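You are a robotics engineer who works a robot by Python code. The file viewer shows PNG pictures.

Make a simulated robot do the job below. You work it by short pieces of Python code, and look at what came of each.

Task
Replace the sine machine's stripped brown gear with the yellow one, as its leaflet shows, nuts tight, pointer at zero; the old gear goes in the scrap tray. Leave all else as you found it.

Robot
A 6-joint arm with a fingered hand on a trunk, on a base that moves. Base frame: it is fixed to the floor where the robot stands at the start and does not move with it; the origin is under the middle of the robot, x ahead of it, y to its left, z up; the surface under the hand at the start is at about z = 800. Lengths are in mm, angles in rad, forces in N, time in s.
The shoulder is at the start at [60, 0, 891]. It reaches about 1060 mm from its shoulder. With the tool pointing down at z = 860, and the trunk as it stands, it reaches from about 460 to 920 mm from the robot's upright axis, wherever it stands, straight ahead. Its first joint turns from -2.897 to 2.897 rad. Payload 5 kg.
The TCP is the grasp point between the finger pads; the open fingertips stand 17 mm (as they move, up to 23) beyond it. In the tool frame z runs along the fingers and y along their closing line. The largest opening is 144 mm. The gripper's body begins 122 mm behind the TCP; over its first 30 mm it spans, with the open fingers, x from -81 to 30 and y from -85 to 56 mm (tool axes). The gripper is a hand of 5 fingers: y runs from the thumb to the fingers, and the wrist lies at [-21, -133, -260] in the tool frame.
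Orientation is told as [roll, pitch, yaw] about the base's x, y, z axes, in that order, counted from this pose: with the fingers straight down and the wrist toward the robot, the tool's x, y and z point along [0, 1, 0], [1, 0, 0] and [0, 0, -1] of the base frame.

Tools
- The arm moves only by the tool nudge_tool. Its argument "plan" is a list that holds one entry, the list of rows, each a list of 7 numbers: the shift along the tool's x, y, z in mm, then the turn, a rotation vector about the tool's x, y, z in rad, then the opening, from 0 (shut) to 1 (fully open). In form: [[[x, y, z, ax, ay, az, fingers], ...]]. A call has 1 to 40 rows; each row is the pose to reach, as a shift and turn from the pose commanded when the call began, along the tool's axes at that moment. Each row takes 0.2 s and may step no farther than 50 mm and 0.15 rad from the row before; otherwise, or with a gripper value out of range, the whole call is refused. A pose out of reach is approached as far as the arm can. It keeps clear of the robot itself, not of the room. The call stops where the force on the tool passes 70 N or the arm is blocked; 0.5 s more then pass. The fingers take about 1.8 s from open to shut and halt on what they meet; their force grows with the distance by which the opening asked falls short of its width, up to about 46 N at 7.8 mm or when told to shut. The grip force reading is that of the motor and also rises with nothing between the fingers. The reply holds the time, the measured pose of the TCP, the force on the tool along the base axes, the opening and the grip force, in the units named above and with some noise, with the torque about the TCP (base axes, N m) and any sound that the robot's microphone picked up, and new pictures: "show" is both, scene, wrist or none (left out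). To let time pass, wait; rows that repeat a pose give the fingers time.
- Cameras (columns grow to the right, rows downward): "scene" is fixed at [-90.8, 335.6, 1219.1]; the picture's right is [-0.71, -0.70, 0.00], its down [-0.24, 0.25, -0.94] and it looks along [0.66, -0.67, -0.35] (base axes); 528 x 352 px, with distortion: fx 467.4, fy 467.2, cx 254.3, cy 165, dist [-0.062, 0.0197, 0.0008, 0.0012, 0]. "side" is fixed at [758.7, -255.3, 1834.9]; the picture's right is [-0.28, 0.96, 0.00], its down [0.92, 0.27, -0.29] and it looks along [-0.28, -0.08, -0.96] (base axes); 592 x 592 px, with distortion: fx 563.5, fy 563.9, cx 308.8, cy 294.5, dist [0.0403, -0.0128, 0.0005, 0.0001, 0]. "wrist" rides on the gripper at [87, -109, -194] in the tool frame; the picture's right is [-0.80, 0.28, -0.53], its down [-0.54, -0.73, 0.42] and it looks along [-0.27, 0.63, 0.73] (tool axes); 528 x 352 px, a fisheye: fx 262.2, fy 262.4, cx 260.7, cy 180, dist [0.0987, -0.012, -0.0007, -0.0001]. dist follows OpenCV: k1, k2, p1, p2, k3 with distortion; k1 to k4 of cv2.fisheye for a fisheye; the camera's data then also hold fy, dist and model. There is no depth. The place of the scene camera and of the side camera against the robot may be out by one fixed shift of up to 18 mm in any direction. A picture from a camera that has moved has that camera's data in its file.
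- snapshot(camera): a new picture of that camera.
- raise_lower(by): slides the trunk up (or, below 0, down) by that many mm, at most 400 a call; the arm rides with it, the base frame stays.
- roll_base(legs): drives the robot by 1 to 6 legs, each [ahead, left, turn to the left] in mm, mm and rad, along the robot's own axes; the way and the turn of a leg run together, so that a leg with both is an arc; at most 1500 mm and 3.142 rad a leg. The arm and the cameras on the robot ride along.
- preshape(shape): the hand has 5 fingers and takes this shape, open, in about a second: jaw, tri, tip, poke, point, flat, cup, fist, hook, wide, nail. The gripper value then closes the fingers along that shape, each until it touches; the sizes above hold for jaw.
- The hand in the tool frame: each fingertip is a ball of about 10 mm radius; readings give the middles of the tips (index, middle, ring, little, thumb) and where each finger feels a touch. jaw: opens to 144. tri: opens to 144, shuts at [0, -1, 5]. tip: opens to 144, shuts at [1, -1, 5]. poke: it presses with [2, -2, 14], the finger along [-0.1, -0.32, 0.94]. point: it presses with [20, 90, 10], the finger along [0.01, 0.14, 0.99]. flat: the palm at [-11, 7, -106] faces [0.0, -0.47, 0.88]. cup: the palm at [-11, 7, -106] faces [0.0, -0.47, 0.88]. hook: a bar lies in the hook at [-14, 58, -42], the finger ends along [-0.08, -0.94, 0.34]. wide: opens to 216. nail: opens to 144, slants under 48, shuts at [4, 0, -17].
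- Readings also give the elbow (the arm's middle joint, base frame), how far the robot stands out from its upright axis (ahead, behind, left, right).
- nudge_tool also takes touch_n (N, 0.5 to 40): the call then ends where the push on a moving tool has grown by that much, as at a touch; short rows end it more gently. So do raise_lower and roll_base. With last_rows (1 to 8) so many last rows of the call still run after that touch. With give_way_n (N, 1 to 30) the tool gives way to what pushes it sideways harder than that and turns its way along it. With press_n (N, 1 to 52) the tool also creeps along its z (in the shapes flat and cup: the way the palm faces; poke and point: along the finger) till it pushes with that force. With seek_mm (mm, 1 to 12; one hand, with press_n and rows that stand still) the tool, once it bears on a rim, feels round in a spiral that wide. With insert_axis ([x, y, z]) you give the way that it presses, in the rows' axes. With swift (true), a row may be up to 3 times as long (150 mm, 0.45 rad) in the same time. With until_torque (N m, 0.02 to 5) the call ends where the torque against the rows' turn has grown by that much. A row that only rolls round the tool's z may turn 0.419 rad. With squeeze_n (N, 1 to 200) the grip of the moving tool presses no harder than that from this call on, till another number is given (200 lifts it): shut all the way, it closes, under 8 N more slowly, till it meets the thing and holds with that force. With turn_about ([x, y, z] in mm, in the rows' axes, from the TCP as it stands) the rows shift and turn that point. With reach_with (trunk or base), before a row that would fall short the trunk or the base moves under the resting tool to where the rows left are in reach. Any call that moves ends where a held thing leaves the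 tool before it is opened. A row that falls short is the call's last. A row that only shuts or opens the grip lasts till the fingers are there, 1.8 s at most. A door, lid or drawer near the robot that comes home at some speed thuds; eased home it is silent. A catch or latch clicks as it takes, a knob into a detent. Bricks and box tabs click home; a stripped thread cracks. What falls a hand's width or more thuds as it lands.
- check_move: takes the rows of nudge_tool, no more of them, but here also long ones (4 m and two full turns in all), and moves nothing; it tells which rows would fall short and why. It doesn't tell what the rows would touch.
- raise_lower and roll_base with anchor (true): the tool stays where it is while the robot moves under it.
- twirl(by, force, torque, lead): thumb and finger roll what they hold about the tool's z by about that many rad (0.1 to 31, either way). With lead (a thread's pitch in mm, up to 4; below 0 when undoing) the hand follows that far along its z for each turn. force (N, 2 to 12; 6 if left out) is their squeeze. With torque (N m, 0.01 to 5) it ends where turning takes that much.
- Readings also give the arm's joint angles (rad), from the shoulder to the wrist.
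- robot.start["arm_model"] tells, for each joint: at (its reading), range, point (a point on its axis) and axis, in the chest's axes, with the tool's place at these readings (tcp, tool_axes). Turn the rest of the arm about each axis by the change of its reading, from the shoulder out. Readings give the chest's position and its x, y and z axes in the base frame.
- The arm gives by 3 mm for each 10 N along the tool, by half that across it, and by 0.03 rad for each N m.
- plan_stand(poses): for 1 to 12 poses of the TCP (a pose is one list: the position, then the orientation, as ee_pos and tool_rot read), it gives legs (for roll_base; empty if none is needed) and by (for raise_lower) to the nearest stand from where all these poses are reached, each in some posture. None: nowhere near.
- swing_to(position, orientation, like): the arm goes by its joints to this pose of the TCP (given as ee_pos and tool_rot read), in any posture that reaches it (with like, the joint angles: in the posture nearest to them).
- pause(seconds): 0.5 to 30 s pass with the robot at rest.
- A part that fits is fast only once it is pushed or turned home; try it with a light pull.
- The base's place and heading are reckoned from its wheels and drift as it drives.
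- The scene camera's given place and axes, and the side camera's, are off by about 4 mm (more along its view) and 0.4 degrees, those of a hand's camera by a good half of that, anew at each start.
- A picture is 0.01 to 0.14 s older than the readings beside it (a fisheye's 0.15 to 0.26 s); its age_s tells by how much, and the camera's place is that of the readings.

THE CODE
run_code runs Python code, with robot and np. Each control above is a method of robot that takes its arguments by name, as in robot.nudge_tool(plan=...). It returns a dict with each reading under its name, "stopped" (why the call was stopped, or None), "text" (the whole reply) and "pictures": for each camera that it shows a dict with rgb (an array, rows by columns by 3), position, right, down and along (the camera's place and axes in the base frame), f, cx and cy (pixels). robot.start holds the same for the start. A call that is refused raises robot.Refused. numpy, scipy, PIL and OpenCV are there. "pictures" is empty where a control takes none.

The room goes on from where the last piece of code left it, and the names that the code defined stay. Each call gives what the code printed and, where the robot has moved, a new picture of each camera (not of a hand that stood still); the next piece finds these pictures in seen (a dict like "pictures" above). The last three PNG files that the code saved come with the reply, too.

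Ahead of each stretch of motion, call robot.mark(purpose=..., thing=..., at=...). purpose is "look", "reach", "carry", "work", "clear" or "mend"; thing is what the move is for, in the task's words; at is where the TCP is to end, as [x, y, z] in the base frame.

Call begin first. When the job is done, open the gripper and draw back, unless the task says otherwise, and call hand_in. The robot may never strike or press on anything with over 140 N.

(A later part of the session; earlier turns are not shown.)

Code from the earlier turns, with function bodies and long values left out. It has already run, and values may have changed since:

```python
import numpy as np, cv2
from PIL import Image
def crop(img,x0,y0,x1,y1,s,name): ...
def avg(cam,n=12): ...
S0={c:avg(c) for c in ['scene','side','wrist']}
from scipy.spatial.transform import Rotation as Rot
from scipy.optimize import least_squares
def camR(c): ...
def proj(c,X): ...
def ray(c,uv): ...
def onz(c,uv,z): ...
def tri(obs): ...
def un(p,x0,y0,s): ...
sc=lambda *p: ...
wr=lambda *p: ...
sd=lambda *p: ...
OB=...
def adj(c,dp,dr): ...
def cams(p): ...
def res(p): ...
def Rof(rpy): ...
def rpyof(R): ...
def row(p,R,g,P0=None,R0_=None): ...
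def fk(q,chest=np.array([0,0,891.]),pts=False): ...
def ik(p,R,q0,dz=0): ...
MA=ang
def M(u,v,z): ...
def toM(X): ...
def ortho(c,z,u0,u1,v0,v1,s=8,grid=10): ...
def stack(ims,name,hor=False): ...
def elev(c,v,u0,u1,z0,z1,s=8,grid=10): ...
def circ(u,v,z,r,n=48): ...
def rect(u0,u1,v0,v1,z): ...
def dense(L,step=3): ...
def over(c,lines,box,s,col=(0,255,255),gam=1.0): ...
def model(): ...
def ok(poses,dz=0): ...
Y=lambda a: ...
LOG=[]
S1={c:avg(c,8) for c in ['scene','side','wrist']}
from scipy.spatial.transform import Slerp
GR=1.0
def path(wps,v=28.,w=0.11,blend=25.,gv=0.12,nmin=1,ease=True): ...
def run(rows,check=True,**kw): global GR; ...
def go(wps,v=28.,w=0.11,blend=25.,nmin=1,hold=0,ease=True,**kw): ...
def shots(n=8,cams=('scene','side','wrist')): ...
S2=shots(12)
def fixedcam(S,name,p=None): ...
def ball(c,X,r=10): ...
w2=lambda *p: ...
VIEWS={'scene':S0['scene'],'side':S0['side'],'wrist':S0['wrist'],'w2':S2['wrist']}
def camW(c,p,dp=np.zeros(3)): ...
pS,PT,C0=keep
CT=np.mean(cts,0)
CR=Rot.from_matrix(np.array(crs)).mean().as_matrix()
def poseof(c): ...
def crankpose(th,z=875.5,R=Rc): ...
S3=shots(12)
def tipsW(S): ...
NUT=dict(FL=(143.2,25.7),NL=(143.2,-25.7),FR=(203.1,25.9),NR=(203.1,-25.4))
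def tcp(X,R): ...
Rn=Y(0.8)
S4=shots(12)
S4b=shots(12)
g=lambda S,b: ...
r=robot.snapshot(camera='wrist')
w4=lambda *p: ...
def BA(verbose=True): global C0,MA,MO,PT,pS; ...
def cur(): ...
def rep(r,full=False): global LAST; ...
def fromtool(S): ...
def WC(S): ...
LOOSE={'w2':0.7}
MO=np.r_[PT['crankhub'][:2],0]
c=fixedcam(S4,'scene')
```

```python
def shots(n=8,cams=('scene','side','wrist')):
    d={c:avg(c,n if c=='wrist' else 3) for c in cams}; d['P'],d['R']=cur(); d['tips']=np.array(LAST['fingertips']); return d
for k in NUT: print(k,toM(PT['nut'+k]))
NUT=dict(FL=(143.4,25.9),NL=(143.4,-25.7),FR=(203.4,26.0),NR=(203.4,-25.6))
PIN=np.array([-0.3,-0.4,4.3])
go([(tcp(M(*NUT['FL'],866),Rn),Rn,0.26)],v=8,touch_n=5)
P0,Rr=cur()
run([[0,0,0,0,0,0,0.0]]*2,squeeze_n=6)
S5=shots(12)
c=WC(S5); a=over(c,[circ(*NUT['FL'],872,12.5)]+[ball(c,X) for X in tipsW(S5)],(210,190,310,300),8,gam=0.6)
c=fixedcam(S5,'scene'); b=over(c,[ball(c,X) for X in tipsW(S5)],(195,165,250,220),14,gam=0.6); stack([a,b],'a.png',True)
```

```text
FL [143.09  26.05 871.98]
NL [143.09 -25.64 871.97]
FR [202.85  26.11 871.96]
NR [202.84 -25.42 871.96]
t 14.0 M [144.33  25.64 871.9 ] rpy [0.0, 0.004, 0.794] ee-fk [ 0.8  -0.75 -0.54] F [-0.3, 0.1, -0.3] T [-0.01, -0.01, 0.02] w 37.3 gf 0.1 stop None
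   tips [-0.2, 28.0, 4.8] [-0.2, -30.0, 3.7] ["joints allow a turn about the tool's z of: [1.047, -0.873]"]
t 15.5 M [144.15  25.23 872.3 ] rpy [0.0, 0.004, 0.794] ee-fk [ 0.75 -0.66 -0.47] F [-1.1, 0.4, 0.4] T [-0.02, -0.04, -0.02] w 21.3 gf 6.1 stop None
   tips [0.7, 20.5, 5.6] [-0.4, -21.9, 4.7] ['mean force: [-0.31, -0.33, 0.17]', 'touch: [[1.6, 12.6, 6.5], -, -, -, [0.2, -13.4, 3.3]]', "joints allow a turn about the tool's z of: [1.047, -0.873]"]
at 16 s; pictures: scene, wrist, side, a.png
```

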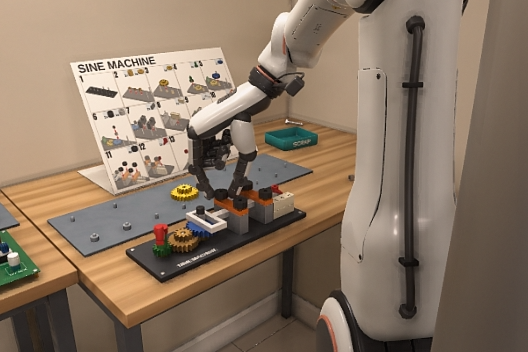

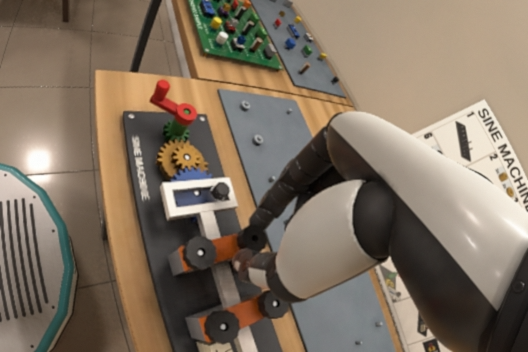

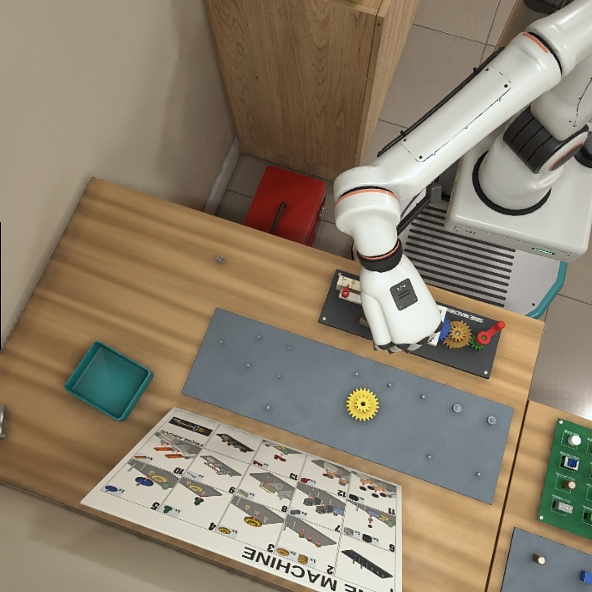

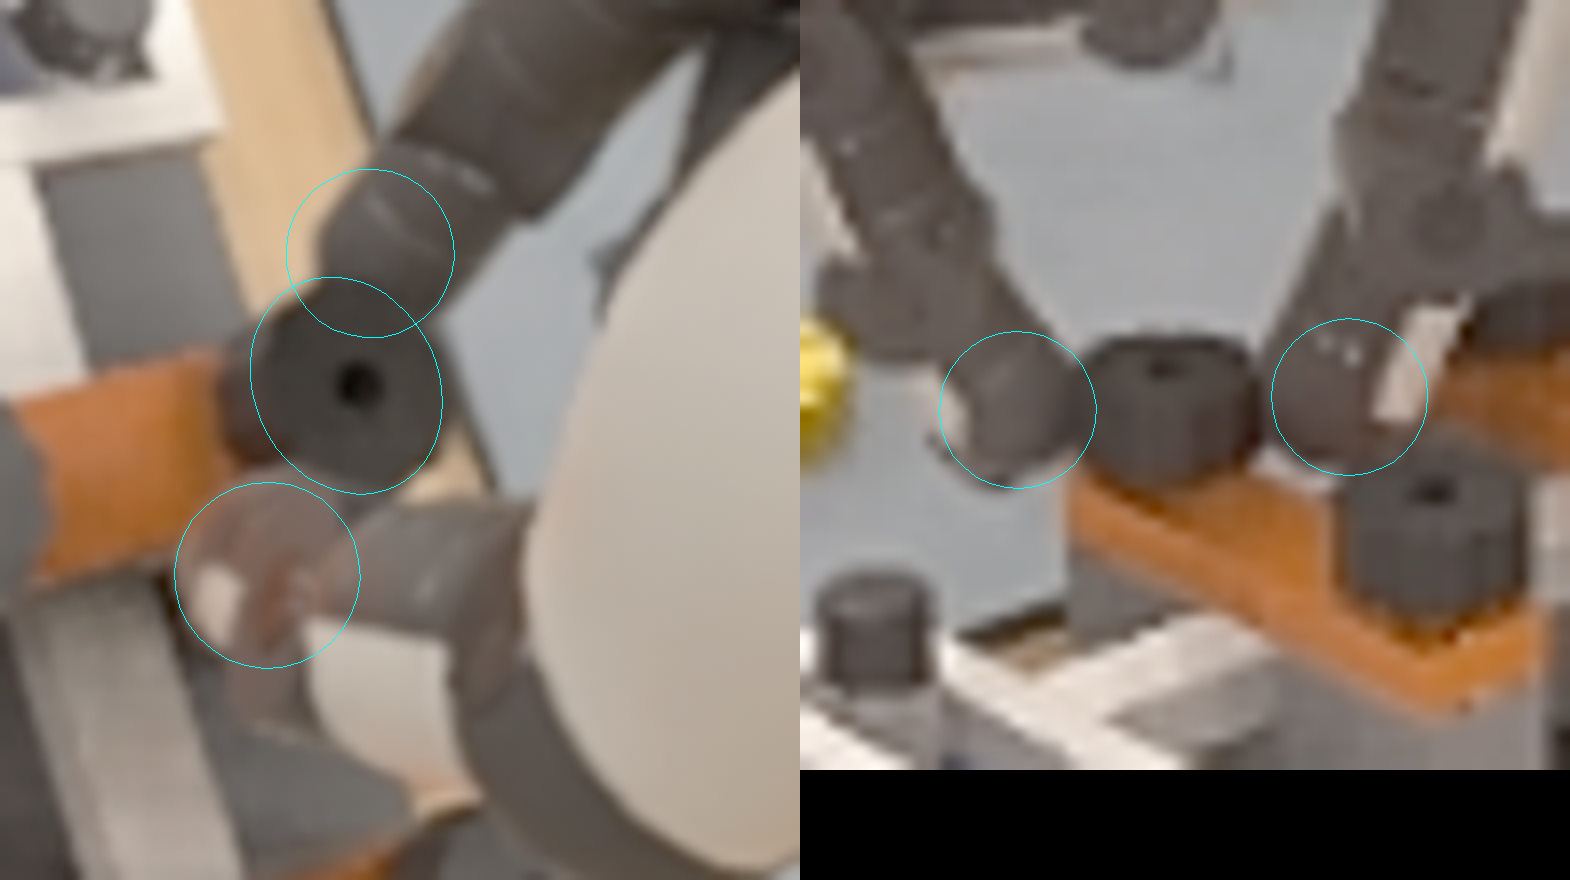

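```python
robot.mark(purpose='work',thing='nut (far left)',at=(cur()[0]+[0,0,10]).tolist())
r=robot.twirl(by=-6.3,force=8,lead=-1.5); rep(r,True)
S6=shots(12)
def look(S,X,name='a.png',lines=[],rad=50,gam=0.65,cams=('wrist','scene'),tips=False):
    ims=[]
    for k in cams:
        c=WC(S) if k=='wrist' else fixedcam(S,k); uv=proj(c,X)[0]; h=rad if k=='wrist' else rad*0.6
        h=int(h); x0=int(np.clip(uv[0]-h,0,c['rgb'].shape[1]-2*h)); y0=int(np.clip(uv[1]-h,0,c['rgb'].shape[0]-2*h))
        s_=(760 if len(cams)<3 else 520)/(2*h)
        ims.append(over(c,lines+([ball(c,T,8.3) for T in tipsW(S)] if tips else []),(x0,y0,x0+2*h,y0+2*h),s_,gam=gam))
    return stack(ims,name,True)
look(S6,M(*NUT['FL'],868),lines=[circ(*NUT['FL'],872,13)])
```

```text
clock: 87.0
ee_pos: [491.2, -166.0, 871.0]
tool_rot: [-0.046, -0.002, 1.341]
contact_force: [1.0, -0.3, -0.2]
mean force: [-0.43, -0.05, 0.07]
wrist_torque: [-0.01, 0.03, 0.01]
width: 27.9
gripper_force: 0.1
shape: tip
fingertips: [[0.3, 26.0, 6.4], [-11.9, -6.3, -68.4], [-34.6, -10.2, -78.9], [-52.4, -11.2, -87.8], [0.2, -27.2, 4.9]]
joint angles: [0.63, 0.194, 0.0, 1.71, 0.04, 1.812, -2.681]
elbow: [145.6, -63.1, 1229.6]
trunk travel left (down, up): [-300.0, 290.0]
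robot x, y, heading: [-1.4, -1.3, 0.001]
stands out: [580.0, 319.0, 319.0, 366.0]
chest position: [0.7, 0.4, 891.3]
chest axes: [[1.0, 0.0, -0.0007], [0.0, 1.0, 0.0003], [0.0007, -0.0003, 1.0]]
fingers rolled: -3.386
strokes: 8
t 87.0 M [141.33  27.7  871.  ] rpy [-0.046, -0.002, 1.341] ee-fk [ 0.23 -0.54 -1.9 ] F [1.0, -0.3, -0.2] T [-0.01, 0.03, 0.01] w 27.9 gf 0.1 stop None
at 87 s; pictures: scene, wrist, side, a.png
```

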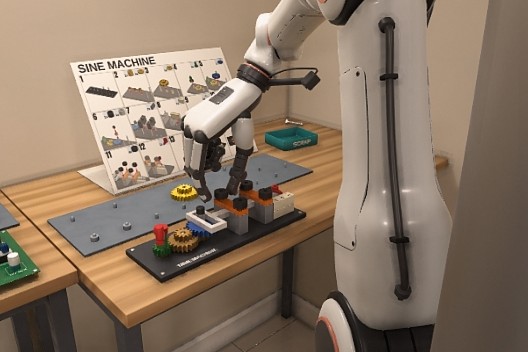

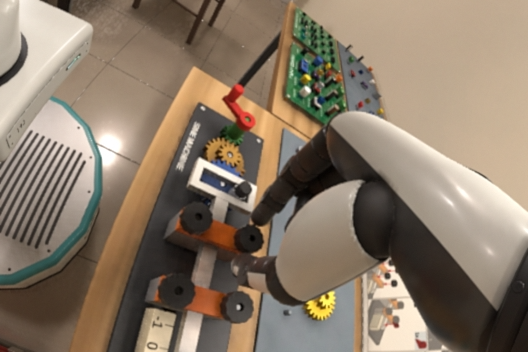

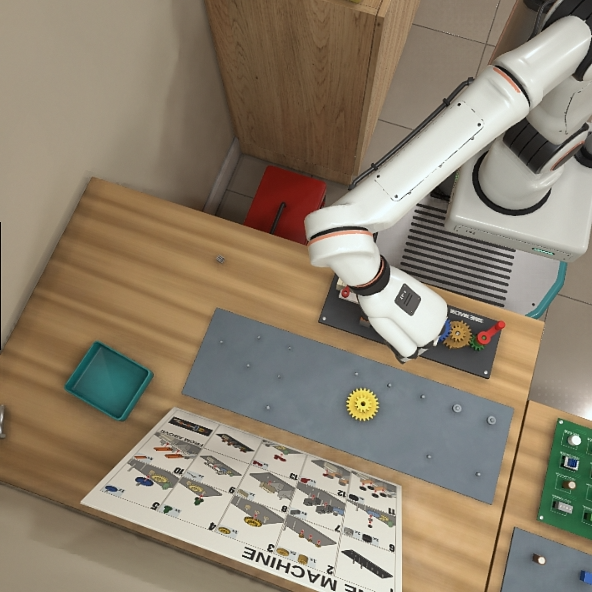

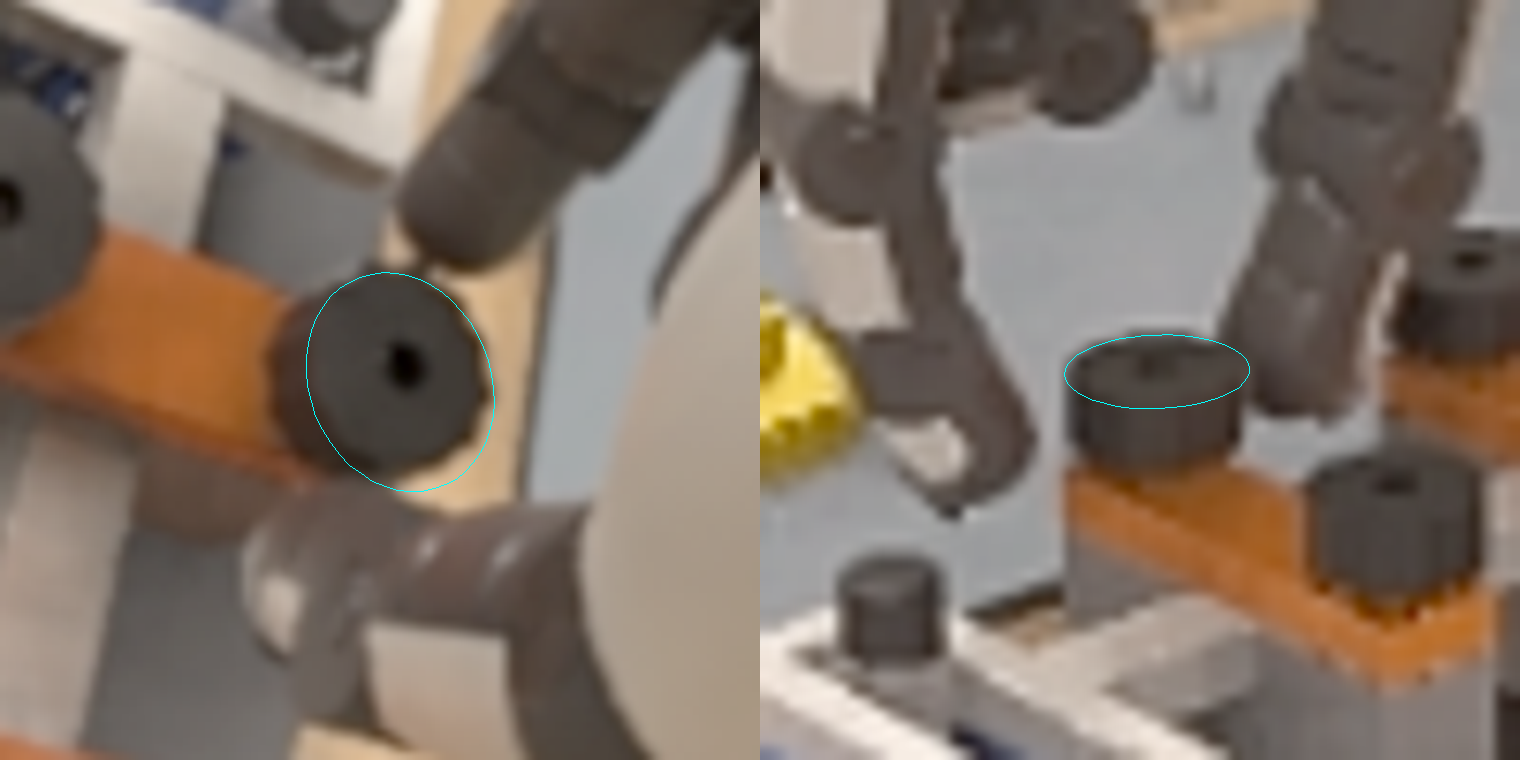

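```python
def gray(S,k): return S[k]['rgb'].astype(np.float32).mean(2)
def darkspot(S,k,uv,r=2.5,sgn=-1):
    g=gray(S,k)*sgn; uv=np.array(uv,float)
    for it in range(5):
        x0,y0=int(round(uv[0])),int(round(uv[1])); yy,xx=np.mgrid[y0-6:y0+7,x0-6:x0+7]; p=g[y0-6:y0+7,x0-6:x0+7]
        d=np.hypot(xx-uv[0],yy-uv[1]); m=np.clip(r+0.5-d,0,1); bg=np.median(p[(d<r+0.7)&(d>r-0.7)])
        w=np.clip(p-bg,0,None)*m; uv=np.array([(w*xx).sum(),(w*yy).sum()])/w.sum()
    return uv
for nm,S in (('S0',S0),('S4',S4),('S5',S5),('S6',S6)):
    print(nm,darkspot(S,'scene',OB['nutFL']['scene'],2.0),darkspot(S,'scene',OB['nutNL']['scene'],2.0))
ims=[over(S['scene'],[],(208,182,236,210),16,gam=0.55) for S in (S0,S5,S6)]
a=stack(ims,'t.png',True)
ims=[ortho(WC(S),872,125,162,8,45,12,0) for S in (S4,S5,S6)]
ims=[Image.fromarray((255*(np.array(i)/255.)**0.5).astype(np.uint8)) for i in ims]
b=stack(ims,'t.png',True); stack([a,b],'a.png')
```

```text
S0 [220.72 190.68] [239.8  199.61]
S4 [220.83 190.6 ] [239.82 199.47]
S5 [220.7  190.32] [239.77 199.49]
S6 [220.66 190.16] [239.72 199.57]
at 87 s; pictures: t.png, a.png
```

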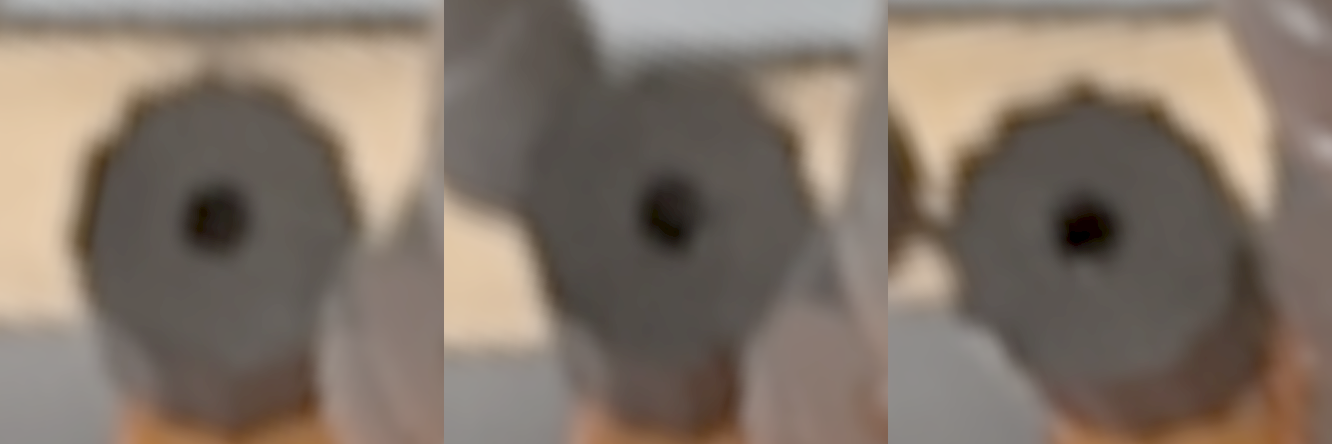

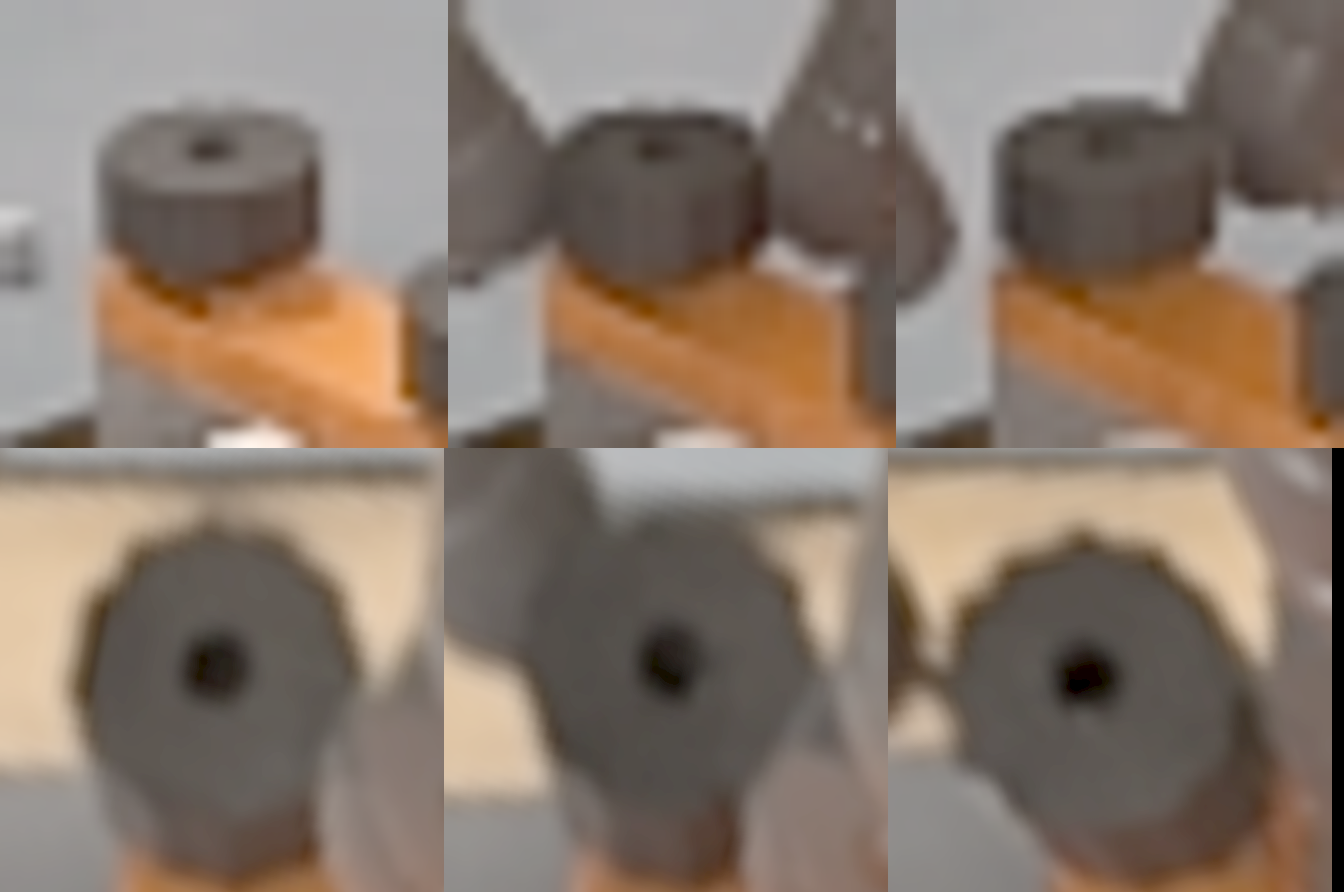

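```python
import time
cFL=S5['P']+S5['R']@[1.3,-0.4,0]; print(toM(cFL))
PINC=np.array([0.4,-0.4,0])
GO=0.2
def roll_rows(p,a0,a1,g,P0,Rr,step=0.21):
    n=int(np.ceil(abs(a1-a0)/step)); w=np.ones(n+1); w[0]=w[-1]=0.5
    return [row(p,Y(a0+(a1-a0)*t),g,P0,Rr) for t in np.cumsum(w)/w.sum()]
def undo_rows(c,z,a0,a1,n,dz,first_open=True,end_open=True):
    P0,Rr=cur(); rows=[]; p=np.r_[c[:2],z]-Y((a0+a1)/2)@PINC
    for i in range(n):
        if i>0 or first_open:
            a=a1 if i>0 else rpyof(Rr)[2]
            if i==0:
                rows+=[row(p,Y(a-0.08),GO,P0,Rr)]; a-=0.08
            else:
                p=p+[0,0,dz]; rows+=[row(p,Y(a-0.1),GO,P0,Rr)]; a-=0.1
            m=int(np.ceil(abs(a-a0-0.1)/0.36))
            rows+=[row(p,Y(x),GO,P0,Rr) for x in list(np.linspace(a,a0+0.1,m+1)[1:])+[a0]]
        rows+=[row(p,Y(a0),0,P0,Rr)]+roll_rows(p,a0,a1,0,P0,Rr,0.25)
        if i<n-1 or end_open: rows+=[row(p,Y(a1),GO,P0,Rr)]
    return rows
rows=undo_rows(cFL,872.8,0.3,1.55,1,0.2,end_open=False); print(len(rows))
t0=time.time(); run(rows,squeeze_n=8); print(time.time()-t0)
S7=shots(8); print(darkspot(S7,'scene',OB['nutFL']['scene'],2.0))
look(S7,M(*NUT['FL'],868),lines=[circ(*NUT['FL'],872,13)])
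```

```text
[143.58  24.   872.3 ]
12
t 90.7 M [143.85  25.12 872.7 ] rpy [-0.005, 0.001, 1.553] ee-fk [ 0.02 -0.49 -2.63] F [-0.3, 2.1, 0.2] T [-0.01, -0.01, -0.02] w 24.8 gf 8.0 stop None
   tips [0.2, 20.5, 5.8] [1.0, -20.9, 4.4] ['touch: [[1.8, 11.8, 4.4], -, -, -, [0.1, -12.4, 3.3]]', "joints allow a turn about the tool's z of: [1.745, 0.0]"]
7.071441650390625
[220.64 189.92]
at 91 s; pictures: scene, wrist, side, a.png
```

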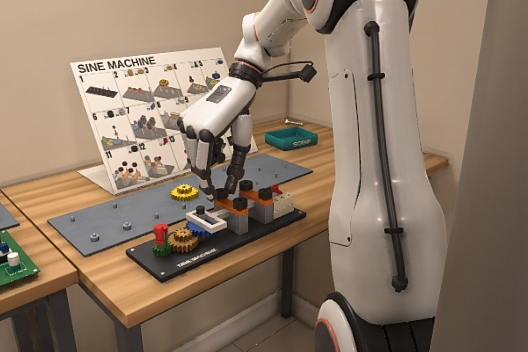

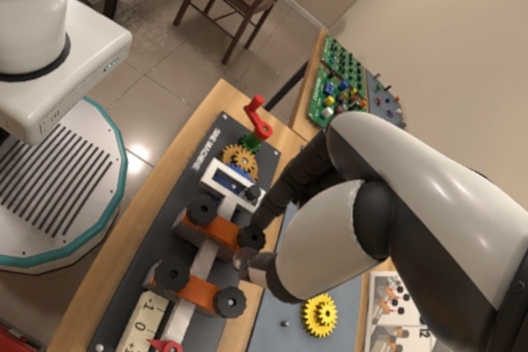

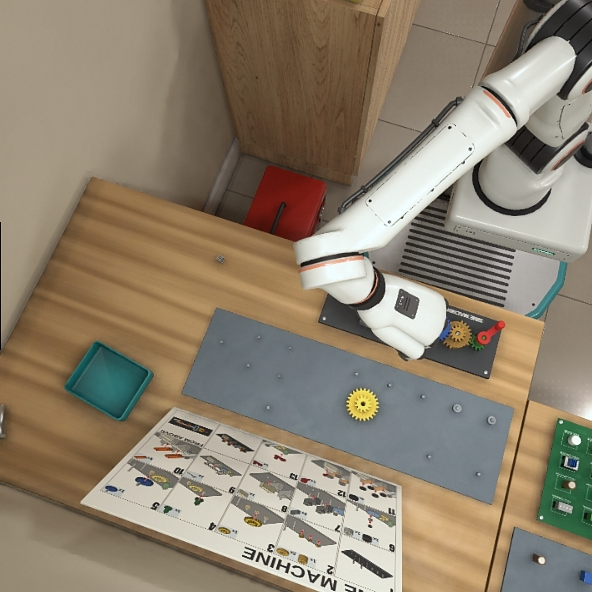

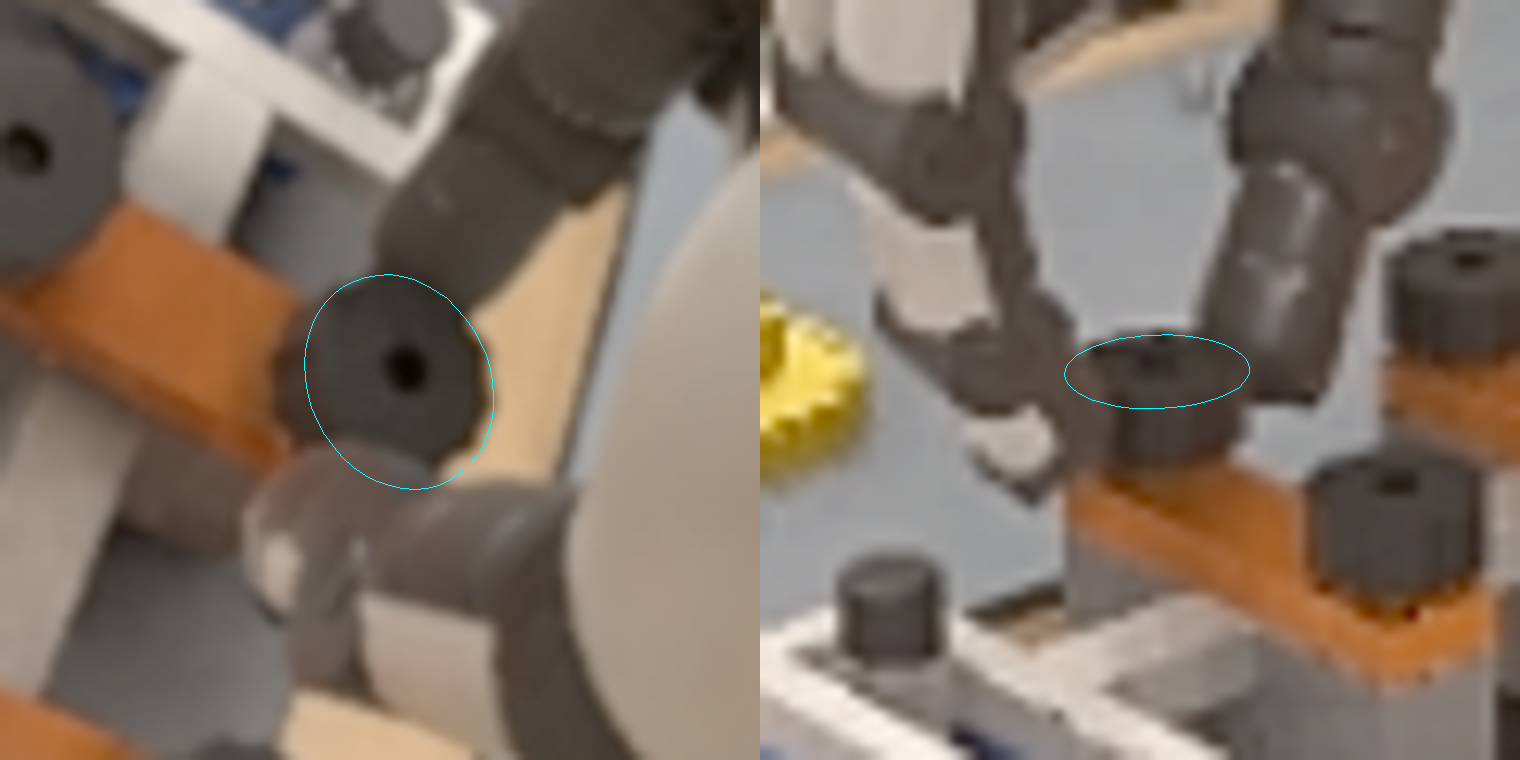

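```python
def nutrise(key,last):
    S={'scene':avg('scene',3)}; c=fixedcam(S,'scene')
    g0=proj(c,M(*NUT[key],872))[0]; g1=proj(c,M(*NUT[key],873))[0]; k=g0[1]-g1[1]
    ref=darkspot(S0,'scene',OB['nut'+key]['scene'],2.0); uv=darkspot(S,'scene',ref-[0,k*last],2.0)
    return (ref[1]-uv[1])/k,uv[0]-ref[0]
def stroke(c,z,a0,a1,pull,sq=8,wind=True):
    P0,Rr=cur(); p=np.r_[c[:2],z]-Y((a0+a1)/2)@PINC; a=rpyof(Rr)[2]; rows=[]; sg=np.sign(a1-a0)
    if wind:
        rows+=[row(P0,Rr,GO,P0,Rr)]
        a-=0.1*sg; rows+=[row(p,Y(a),GO,P0,Rr)]
        m=int(np.ceil(abs(a-a0-0.1*sg)/0.36))
        rows+=[row(p,Y(x),GO,P0,Rr) for x in list(np.linspace(a,a0+0.1*sg,m+1)[1:])+[a0]]
    rows+=[row(p,Y(a0),0,P0,Rr)]+roll_rows(p,a0,a1-0.06*sg,0,P0,Rr,0.25)+[row(p+[0,0,pull],Y(a1),0,P0,Rr)]
    return rows
def quiet(rows,**kw):
    global GR,LAST
    c=robot.check_move(plan=[rows])
    if 'every row' not in c['text']: print('CHECK',c['text'][:300]); raise RuntimeError('out of reach')
    r=robot.nudge_tool(plan=[rows],**kw); GR=rows[-1][6]; LAST=r; LOG.append({k:v for k,v in r.items() if k!='pictures'}); return r
def brief(r):
    ex={k:r[k] for k in r if k in('touch','sound','mean force')}
    return 't %.1f M %s yaw %.2f F %s Tz %.2f w %.1f %s %s'%(r['clock'],toM(r['ee_pos']).round(1),r['tool_rot'][2],r['contact_force'],r['wrist_torque'][2],r['width'],[t for t in ex.get('touch',[]) if t is not None and t!='-'] if not isinstance(ex.get('touch'),str) else ex['touch'],[(k,r[k]) for k in r if k in('sound','stopped') and r[k]])
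print(LAST.keys())
cFL=M(143.5,25.4,0); rise=1.2
for i in range(4):
    r=quiet(stroke(cFL,872.3+rise,0.25,1.55,2.0),squeeze_n=8)
    rise,dx=nutrise('FL',rise+0.3); print(brief(r),'rise %.2f %.2f'%(rise,dx))
    if r['stopped'] or r['contact_force'][2]>-1.0: break
S7=shots(8); look(S7,M(*NUT['FL'],868),lines=[circ(*NUT['FL'],872,13)])
```

```text
dict_keys(['stopped', 'text', 'clock', 'ee_pos', 'tool_rot', 'contact_force', 'wrist_torque', 'width', 'gripper_force', 'shape', 'fingertips', 'touch', 'joint angles', 'elbow', "joints allow a turn about the tool's z of", 'trunk travel left (down, up)', 'robot x, y, heading', 'stands out', 'chest position', 'chest axes', 'pictures'])
t 95.5 M [143.   25.5 874.3] yaw 1.55 F [-1.3, 2.3, -3.2] Tz -0.03 w 21.5 [[1.4, 11.3, 6.5], [0.7, -12.7, 4.2]] [] rise 2.04 -0.37
t 101.4 M [142.8  25.8 876.9] yaw 1.55 F [-0.1, 2.4, -1.7] Tz -0.06 w 20.3 [[2.0, 12.7, 6.3], [2.5, -13.4, 6.3]] [] rise 1.91 -0.01
t 106.8 M [144.9  25.9 875.4] yaw 1.55 F [-0.2, 2.0, -3.4] Tz 0.00 w 22.1 [[2.4, 13.5, 6.0], [1.8, -12.0, 3.5]] [] rise 1.99 -0.07
t 112.3 M [141.6  26.6 877.7] yaw 1.55 F [-3.5, 2.1, -2.1] Tz -0.04 w 19.2 [[0.5, 12.4, 5.6], [0.6, -12.9, 5.4]] [] rise 2.33 -0.35
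at 112 s; pictures: scene, wrist, side, a.png
```

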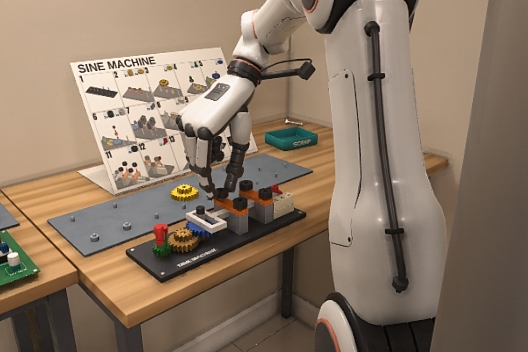

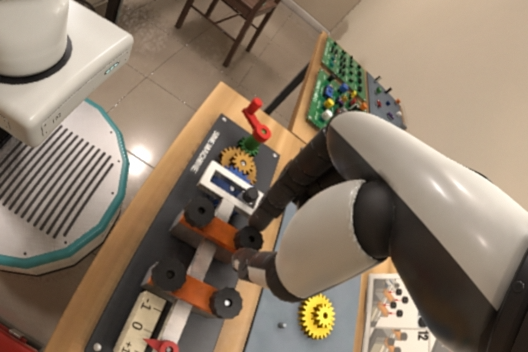

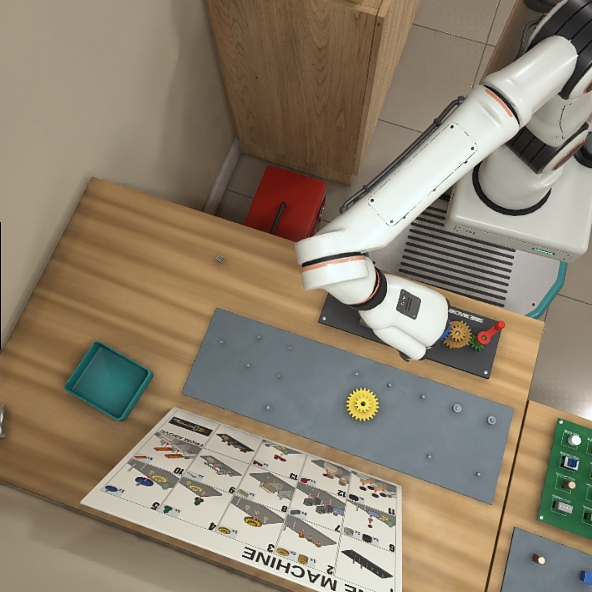

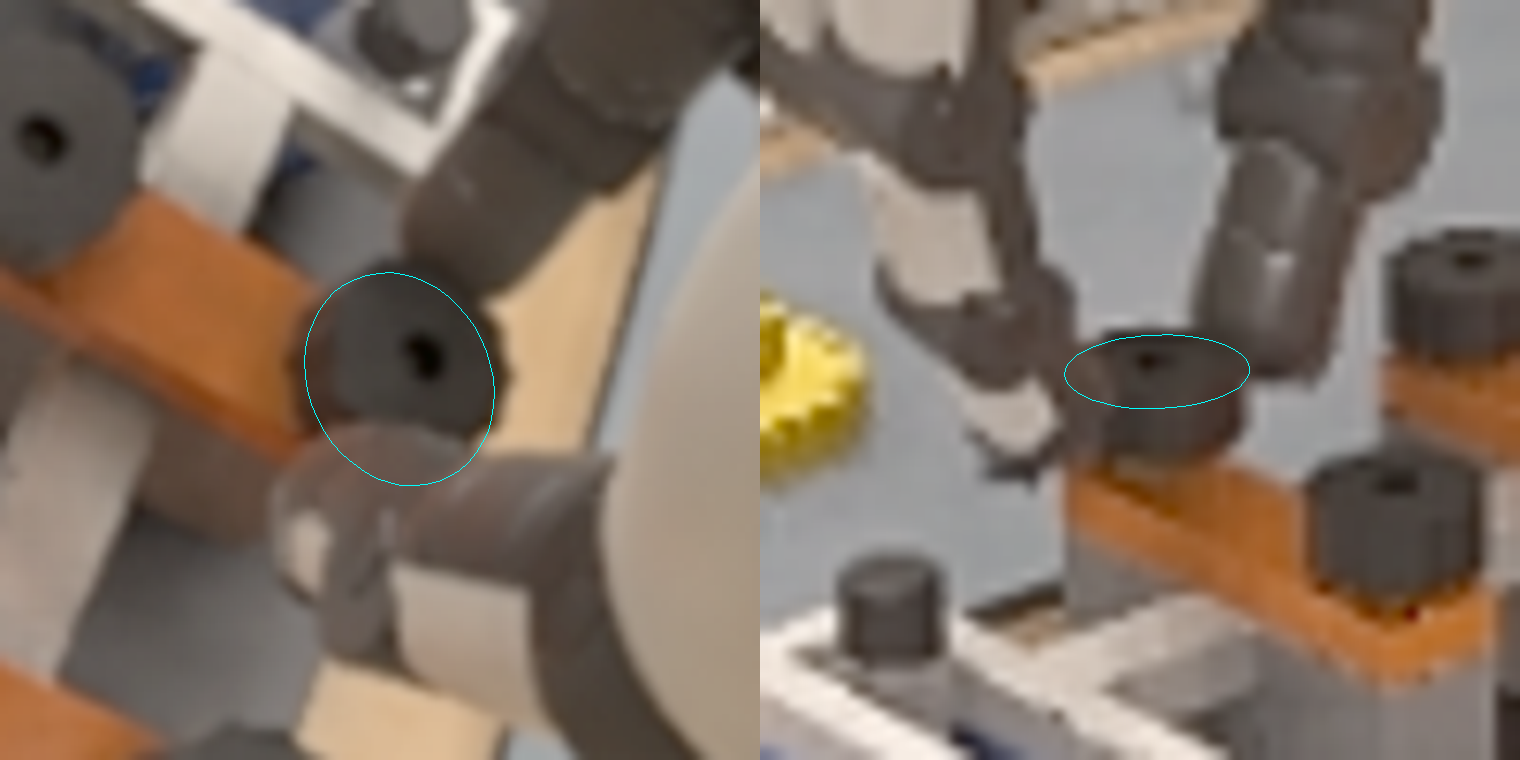

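```python
c=robot.check_move(plan=[[[0,0,0,0,0,0,0]]]); print({k:v for k,v in c.items() if k!='pictures'})
KEYF=[k for k in c if k.startswith('fingertips')][0]
def ftips(sh):
    return np.array(robot.check_move(plan=[[list(map(float,sh))+[0,0,0,0]]])[KEYF],float)
t0=time.time()
A=[]
rng=np.random.default_rng(0)
for i in range(6):
    print(ftips([0,0,0]).tolist()[0],end=' ')
print(time.time()-t0)
P0,Rr=cur(); print((ftips([0,0,0])-np.array(LAST['fingertips'])@Rr.T)-P0)
```

```text
{'stopped': None, 'text': 'every row is in reach\nfingertips at the last pose, as now bent (base frame): [[489.0, -149.0, 872.0], [501.0, -172.0, 961.0], [524.0, -175.0, 971.0], [541.0, -175.0, 978.0], [487.0, -190.0, 874.0]]', 'every row is in reach': '', 'fingertips at the last pose, as now bent (base frame)': [[489.0, -149.0, 872.0], [501.0, -172.0, 961.0], [524.0, -175.0, 971.0], [541.0, -175.0, 978.0], [487.0, -190.0, 874.0]]}
[489.0, -149.0, 872.0] [489.0, -149.0, 872.0] [489.0, -149.0, 872.0] [489.0, -149.0, 872.0] [489.0, -149.0, 872.0] [489.0, -149.0, 872.0] 0.3533651828765869
[[-0.48 -1.79 -0.12]
 [-0.3  -1.92  0.44]
 [-1.1  -1.81  0.03]
 [-0.47 -1.23  0.07]
 [-0.91 -2.22  0.32]]
at 112 s; pictures: scene, wrist, side
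```

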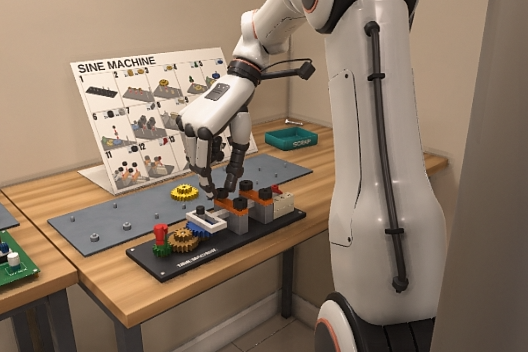

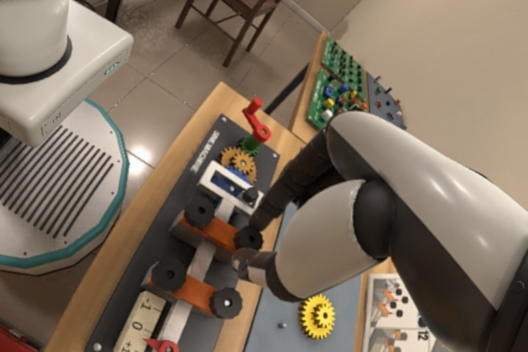

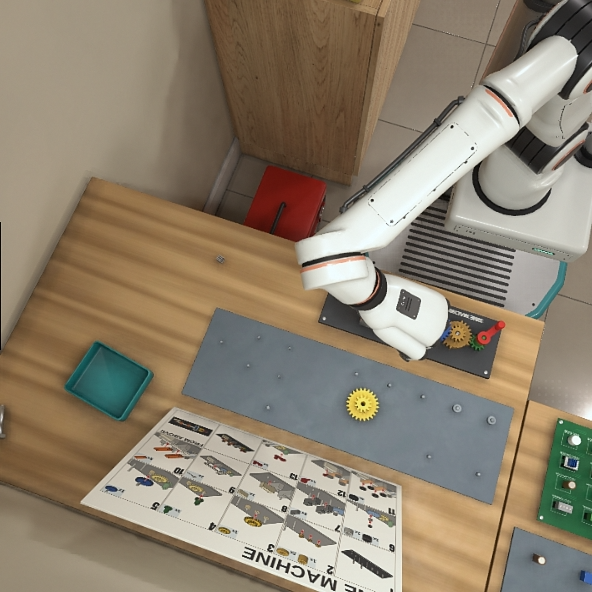

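```python
def sync():
    global CP,CRt
    P0,Rr=cur(); tips=np.array(LAST['fingertips']); Q=[]
    for i in range(14):
        sh=rng.uniform(-120,120,3); rv=np.zeros(3) if i<8 else np.eye(3)[i%3]*2.5
        f=np.array(robot.check_move(plan=[[[float(x) for x in np.r_[sh,rv,0]]]])[KEYF],float); Q.append((sh,Rot.from_rotvec(rv).as_matrix(),f))
    def f(x):
        R=Rot.from_rotvec(x[3:6]).as_matrix()@Rr; T=tips+x[6:].reshape(5,3)
        return np.r_[np.concatenate([((T@Rq.T+sh)@R.T+P0+x[:3]-ff).ravel()/0.3 for sh,Rq,ff in Q]),x[6:]/0.5]
    s=least_squares(f,np.zeros(21)); CP=P0+s.x[:3]; CRt=Rot.from_rotvec(s.x[3:6]).as_matrix()@Rr
    return s.x[:6],np.sqrt(np.mean(s.fun**2))
t0=time.time(); print(sync(),time.time()-t0)
OFF=np.array([0.6,-0.3,-1.4])
def here(): return CP+OFF,CRt      # the commanded pose, told in the measured frame
def mk(p,R,g): return row(p,R,g,CP+OFF,CRt)
def send(rows,verbose=True,**kw):
    global GR,LAST,CP,CRt
    c=robot.check_move(plan=[rows])
    if 'every row' not in c['text']: print('CHECK',c['text'][:300]); raise RuntimeError('out of reach')
    r=robot.nudge_tool(plan=[rows],**kw); GR=rows[-1][6]; LAST=r
    if r['stopped'] or any(k in kw for k in('press_n','give_way_n','seek_mm','turn_about')): sync()
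    else: CP=CP+CRt@np.array(rows[-1][:3]); CRt=CRt@Rot.from_rotvec(rows[-1][3:6]).as_matrix()
    L={k:v for k,v in r.items() if k!='pictures'}; L['CP']=CP.copy(); L['CR']=CRt.copy(); LOG.append(L)
    if verbose: print(brief(r))
    return r
STD=('stopped','text','clock','ee_pos','tool_rot','contact_force','wrist_torque','width','gripper_force','shape','fingertips','joint angles','elbow',"joints allow a turn about the tool's z of",'trunk travel left (down, up)','robot x, y, heading','stands out','chest position','chest axes','pictures','touch')
def brief(r):
    tc=[t for t in r.get('touch',[]) if isinstance(t,list)] if isinstance(r.get('touch'),list) else r.get('touch','')
    return 't%.1f M%s rpy%s off%s F%s T%s w%.1f g%.1f %s %s %s'%(r['clock'],toM(r['ee_pos']).round(1).tolist(),r['tool_rot'],(np.array(r['ee_pos'])-CP).round(1).tolist(),r['contact_force'],r['wrist_torque'],r['width'],r['gripper_force'],tc,{k:r[k] for k in r if k not in STD} or '',(r['stopped'] or '')[:90])
def path(wps,v=28.,w=0.11,blend=25.,gv=0.08,nmin=1,ease=True):
    P0,Rr=here(); Ps=[P0]+[np.array(p[0],float) for p in wps]; Rs=[Rr]+[p[1] for p in wps]; Gs=[GR]+[p[2] for p in wps]
    T=[0]
    for i in range(len(wps)):
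        T.append(T[-1]+max(np.linalg.norm(Ps[i+1]-Ps[i])/(wps[i][3] if len(wps[i])>3 else v),Rot.from_matrix(Rs[i].T@Rs[i+1]).magnitude()/w,abs(Gs[i+1]-Gs[i])/gv,1e-3))
    T=np.array(T); Ps=np.array(Ps); sl=Slerp(T,Rot.from_matrix(np.array(Rs)))
    def pos(t):
        for i in range(1,len(T)-1):
            va=(Ps[i]-Ps[i-1])/(T[i]-T[i-1]);vb=(Ps[i+1]-Ps[i])/(T[i+1]-T[i])
            h=min(blend/max(np.linalg.norm(va),np.linalg.norm(vb),1e-6),(T[i]-T[i-1])/2,(T[i+1]-T[i])/2)
            if abs(t-T[i])<h:
                s=(t-T[i]+h)/(2*h); return (1-s)**2*(Ps[i]-va*h)+2*s*(1-s)*Ps[i]+s*s*(Ps[i]+vb*h)
        return np.array([np.interp(t,T,Ps[:,k]) for k in range(3)])
    n=max(nmin,int(np.ceil(T[-1]+(2 if ease and T[-1]>1 else 0))))
    wts=np.ones(n)
    if ease and n>=3: wts[0]=wts[-1]=0.35
    if ease and n>=5: wts[1]=wts[-2]=0.75
    ts=np.minimum(np.cumsum(wts)/wts.sum()*T[-1],T[-1])
    return [mk(pos(t),sl(t).as_matrix(),float(np.clip(np.interp(t,T,Gs),0,1))) for t in ts]
def go(wps,v=28.,w=0.11,blend=25.,nmin=1,hold=0,ease=True,**kw):
    rows=path(wps,v,w,blend,nmin=nmin,ease=ease); rows+=[rows[-1]]*hold
    return send(rows,**kw)
def stroke(c,z,a0,a1,pull,wind=True,step=0.25):
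    P0,Rr=here(); p=np.r_[c[:2],z]-Y((a0+a1)/2)@PINC; a=rpyof(Rr)[2]; rows=[]; sg=np.sign(a1-a0)
    if wind:
        if GR<0.1: rows+=[mk(P0,Rr,GO)]
        a-=0.1*sg; rows+=[mk(p,Y(a),GO)]
        m=int(np.ceil(abs(a-a0-0.1*sg)/0.36))
        rows+=[mk(p,Y(x),GO) for x in list(np.linspace(a,a0+0.1*sg,m+1)[1:])+[a0]]
    rows+=[mk(p,Y(a0),0)]+roll_rows(p,a0,a1-0.06*sg,0,P0,Rr,step)+[mk(p+[0,0,pull],Y(a1),0)]
    return rows
def topedge(key,S=None,zg=872):
    """height of the far top edge of a nut in the scene picture"""
    S=S or {'scene':avg('scene',3)}; c=fixedcam(S,'scene'); g=gray(S,'scene'); X=M(*NUT[key],zg); d=X-c['position']; d[2]=0; d/=np.linalg.norm(d); t=np.cross(d,[0,0,1])
    zs=np.arange(zg-5,zg+5.01,0.1); pr=0
    for a in np.linspace(-0.3,0.3,5):
        pts=X+12.6*(np.cos(a)*d+np.sin(a)*t)+np.outer(zs-zg,[0,0,1]); uv=proj(c,pts).astype(np.float32)
        pr=pr+cv2.remap(g,uv[:,:1],uv[:,1:],cv2.INTER_LINEAR).ravel()
    lo,hi=pr[15:25].mean(),pr[-15:].mean(); f=np.clip((pr[20:]-lo)/(hi-lo),0,1); return zs[-1]-f.sum()*0.1
print([round(topedge('FL',S),2) for S in (S0,S4,S5,S6,S7)])
z0=topedge('FL',S5); rise=topedge('FL',S7,874)-z0
for i in range(4):
    r=send(stroke(cFL,872.0+rise+0.2,0.25,1.55,2.0),squeeze_n=8)
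    rise=topedge('FL',None,872+rise)-z0; print('   rise %.2f'%rise)
    if r['stopped'] or r['contact_force'][2]>-1.0: break
S7=shots(8); look(S7,M(*NUT['FL'],868),lines=[circ(*NUT['FL'],872+rise,13)])
```

```text
(array([-0.56, -1.58,  0.3 ,  0.  ,  0.  ,  0.  ]), np.float64(0.8821612383598431)) 1.9982202053070068
[np.float64(871.58), np.float64(871.69), np.float64(871.71), np.float64(872.5), np.float64(873.31)]
t118.2 M[143.0, 25.2, 876.4] rpy[-0.005, -0.005, 1.551] off[-0.2, 0.2, -0.9] F[-1.7, 0.4, -1.6] T[0.04, 0.01, -0.05] w21.1 g7.9 [[0.7, 12.1, 5.5], [1.6, -12.7, 3.9]]  
   rise 1.75
t123.3 M[141.8, 25.3, 877.3] rpy[0.003, -0.002, 1.547] off[0.0, 1.3, -0.1] F[-2.5, 1.4, -2.1] T[-0.03, 0.01, -0.06] w17.6 g7.7 [[1.0, 12.4, 5.9], [2.1, -14.0, 4.6]]  
   rise 2.09
t128.7 M[141.4, 25.2, 877.2] rpy[-0.001, -0.003, 1.546] off[-0.1, 1.7, -0.5] F[-2.3, 0.9, -1.5] T[0.03, 0.0, -0.03] w20.2 g8.2 [[1.1, 11.9, 6.1], [-0.2, -14.4, 4.0]]  
   rise 2.43
t133.9 M[143.2, 23.9, 876.1] rpy[0.001, -0.004, 1.551] off[-1.5, -0.0, -1.9] F[-3.7, 0.5, -3.7] T[-0.02, 0.01, -0.03] w20.0 g7.7 [[0.9, 11.5, 5.8], [0.9, -12.6, 4.1]]  
   rise 2.64
at 134 s; pictures: scene, wrist, side, a.png
```

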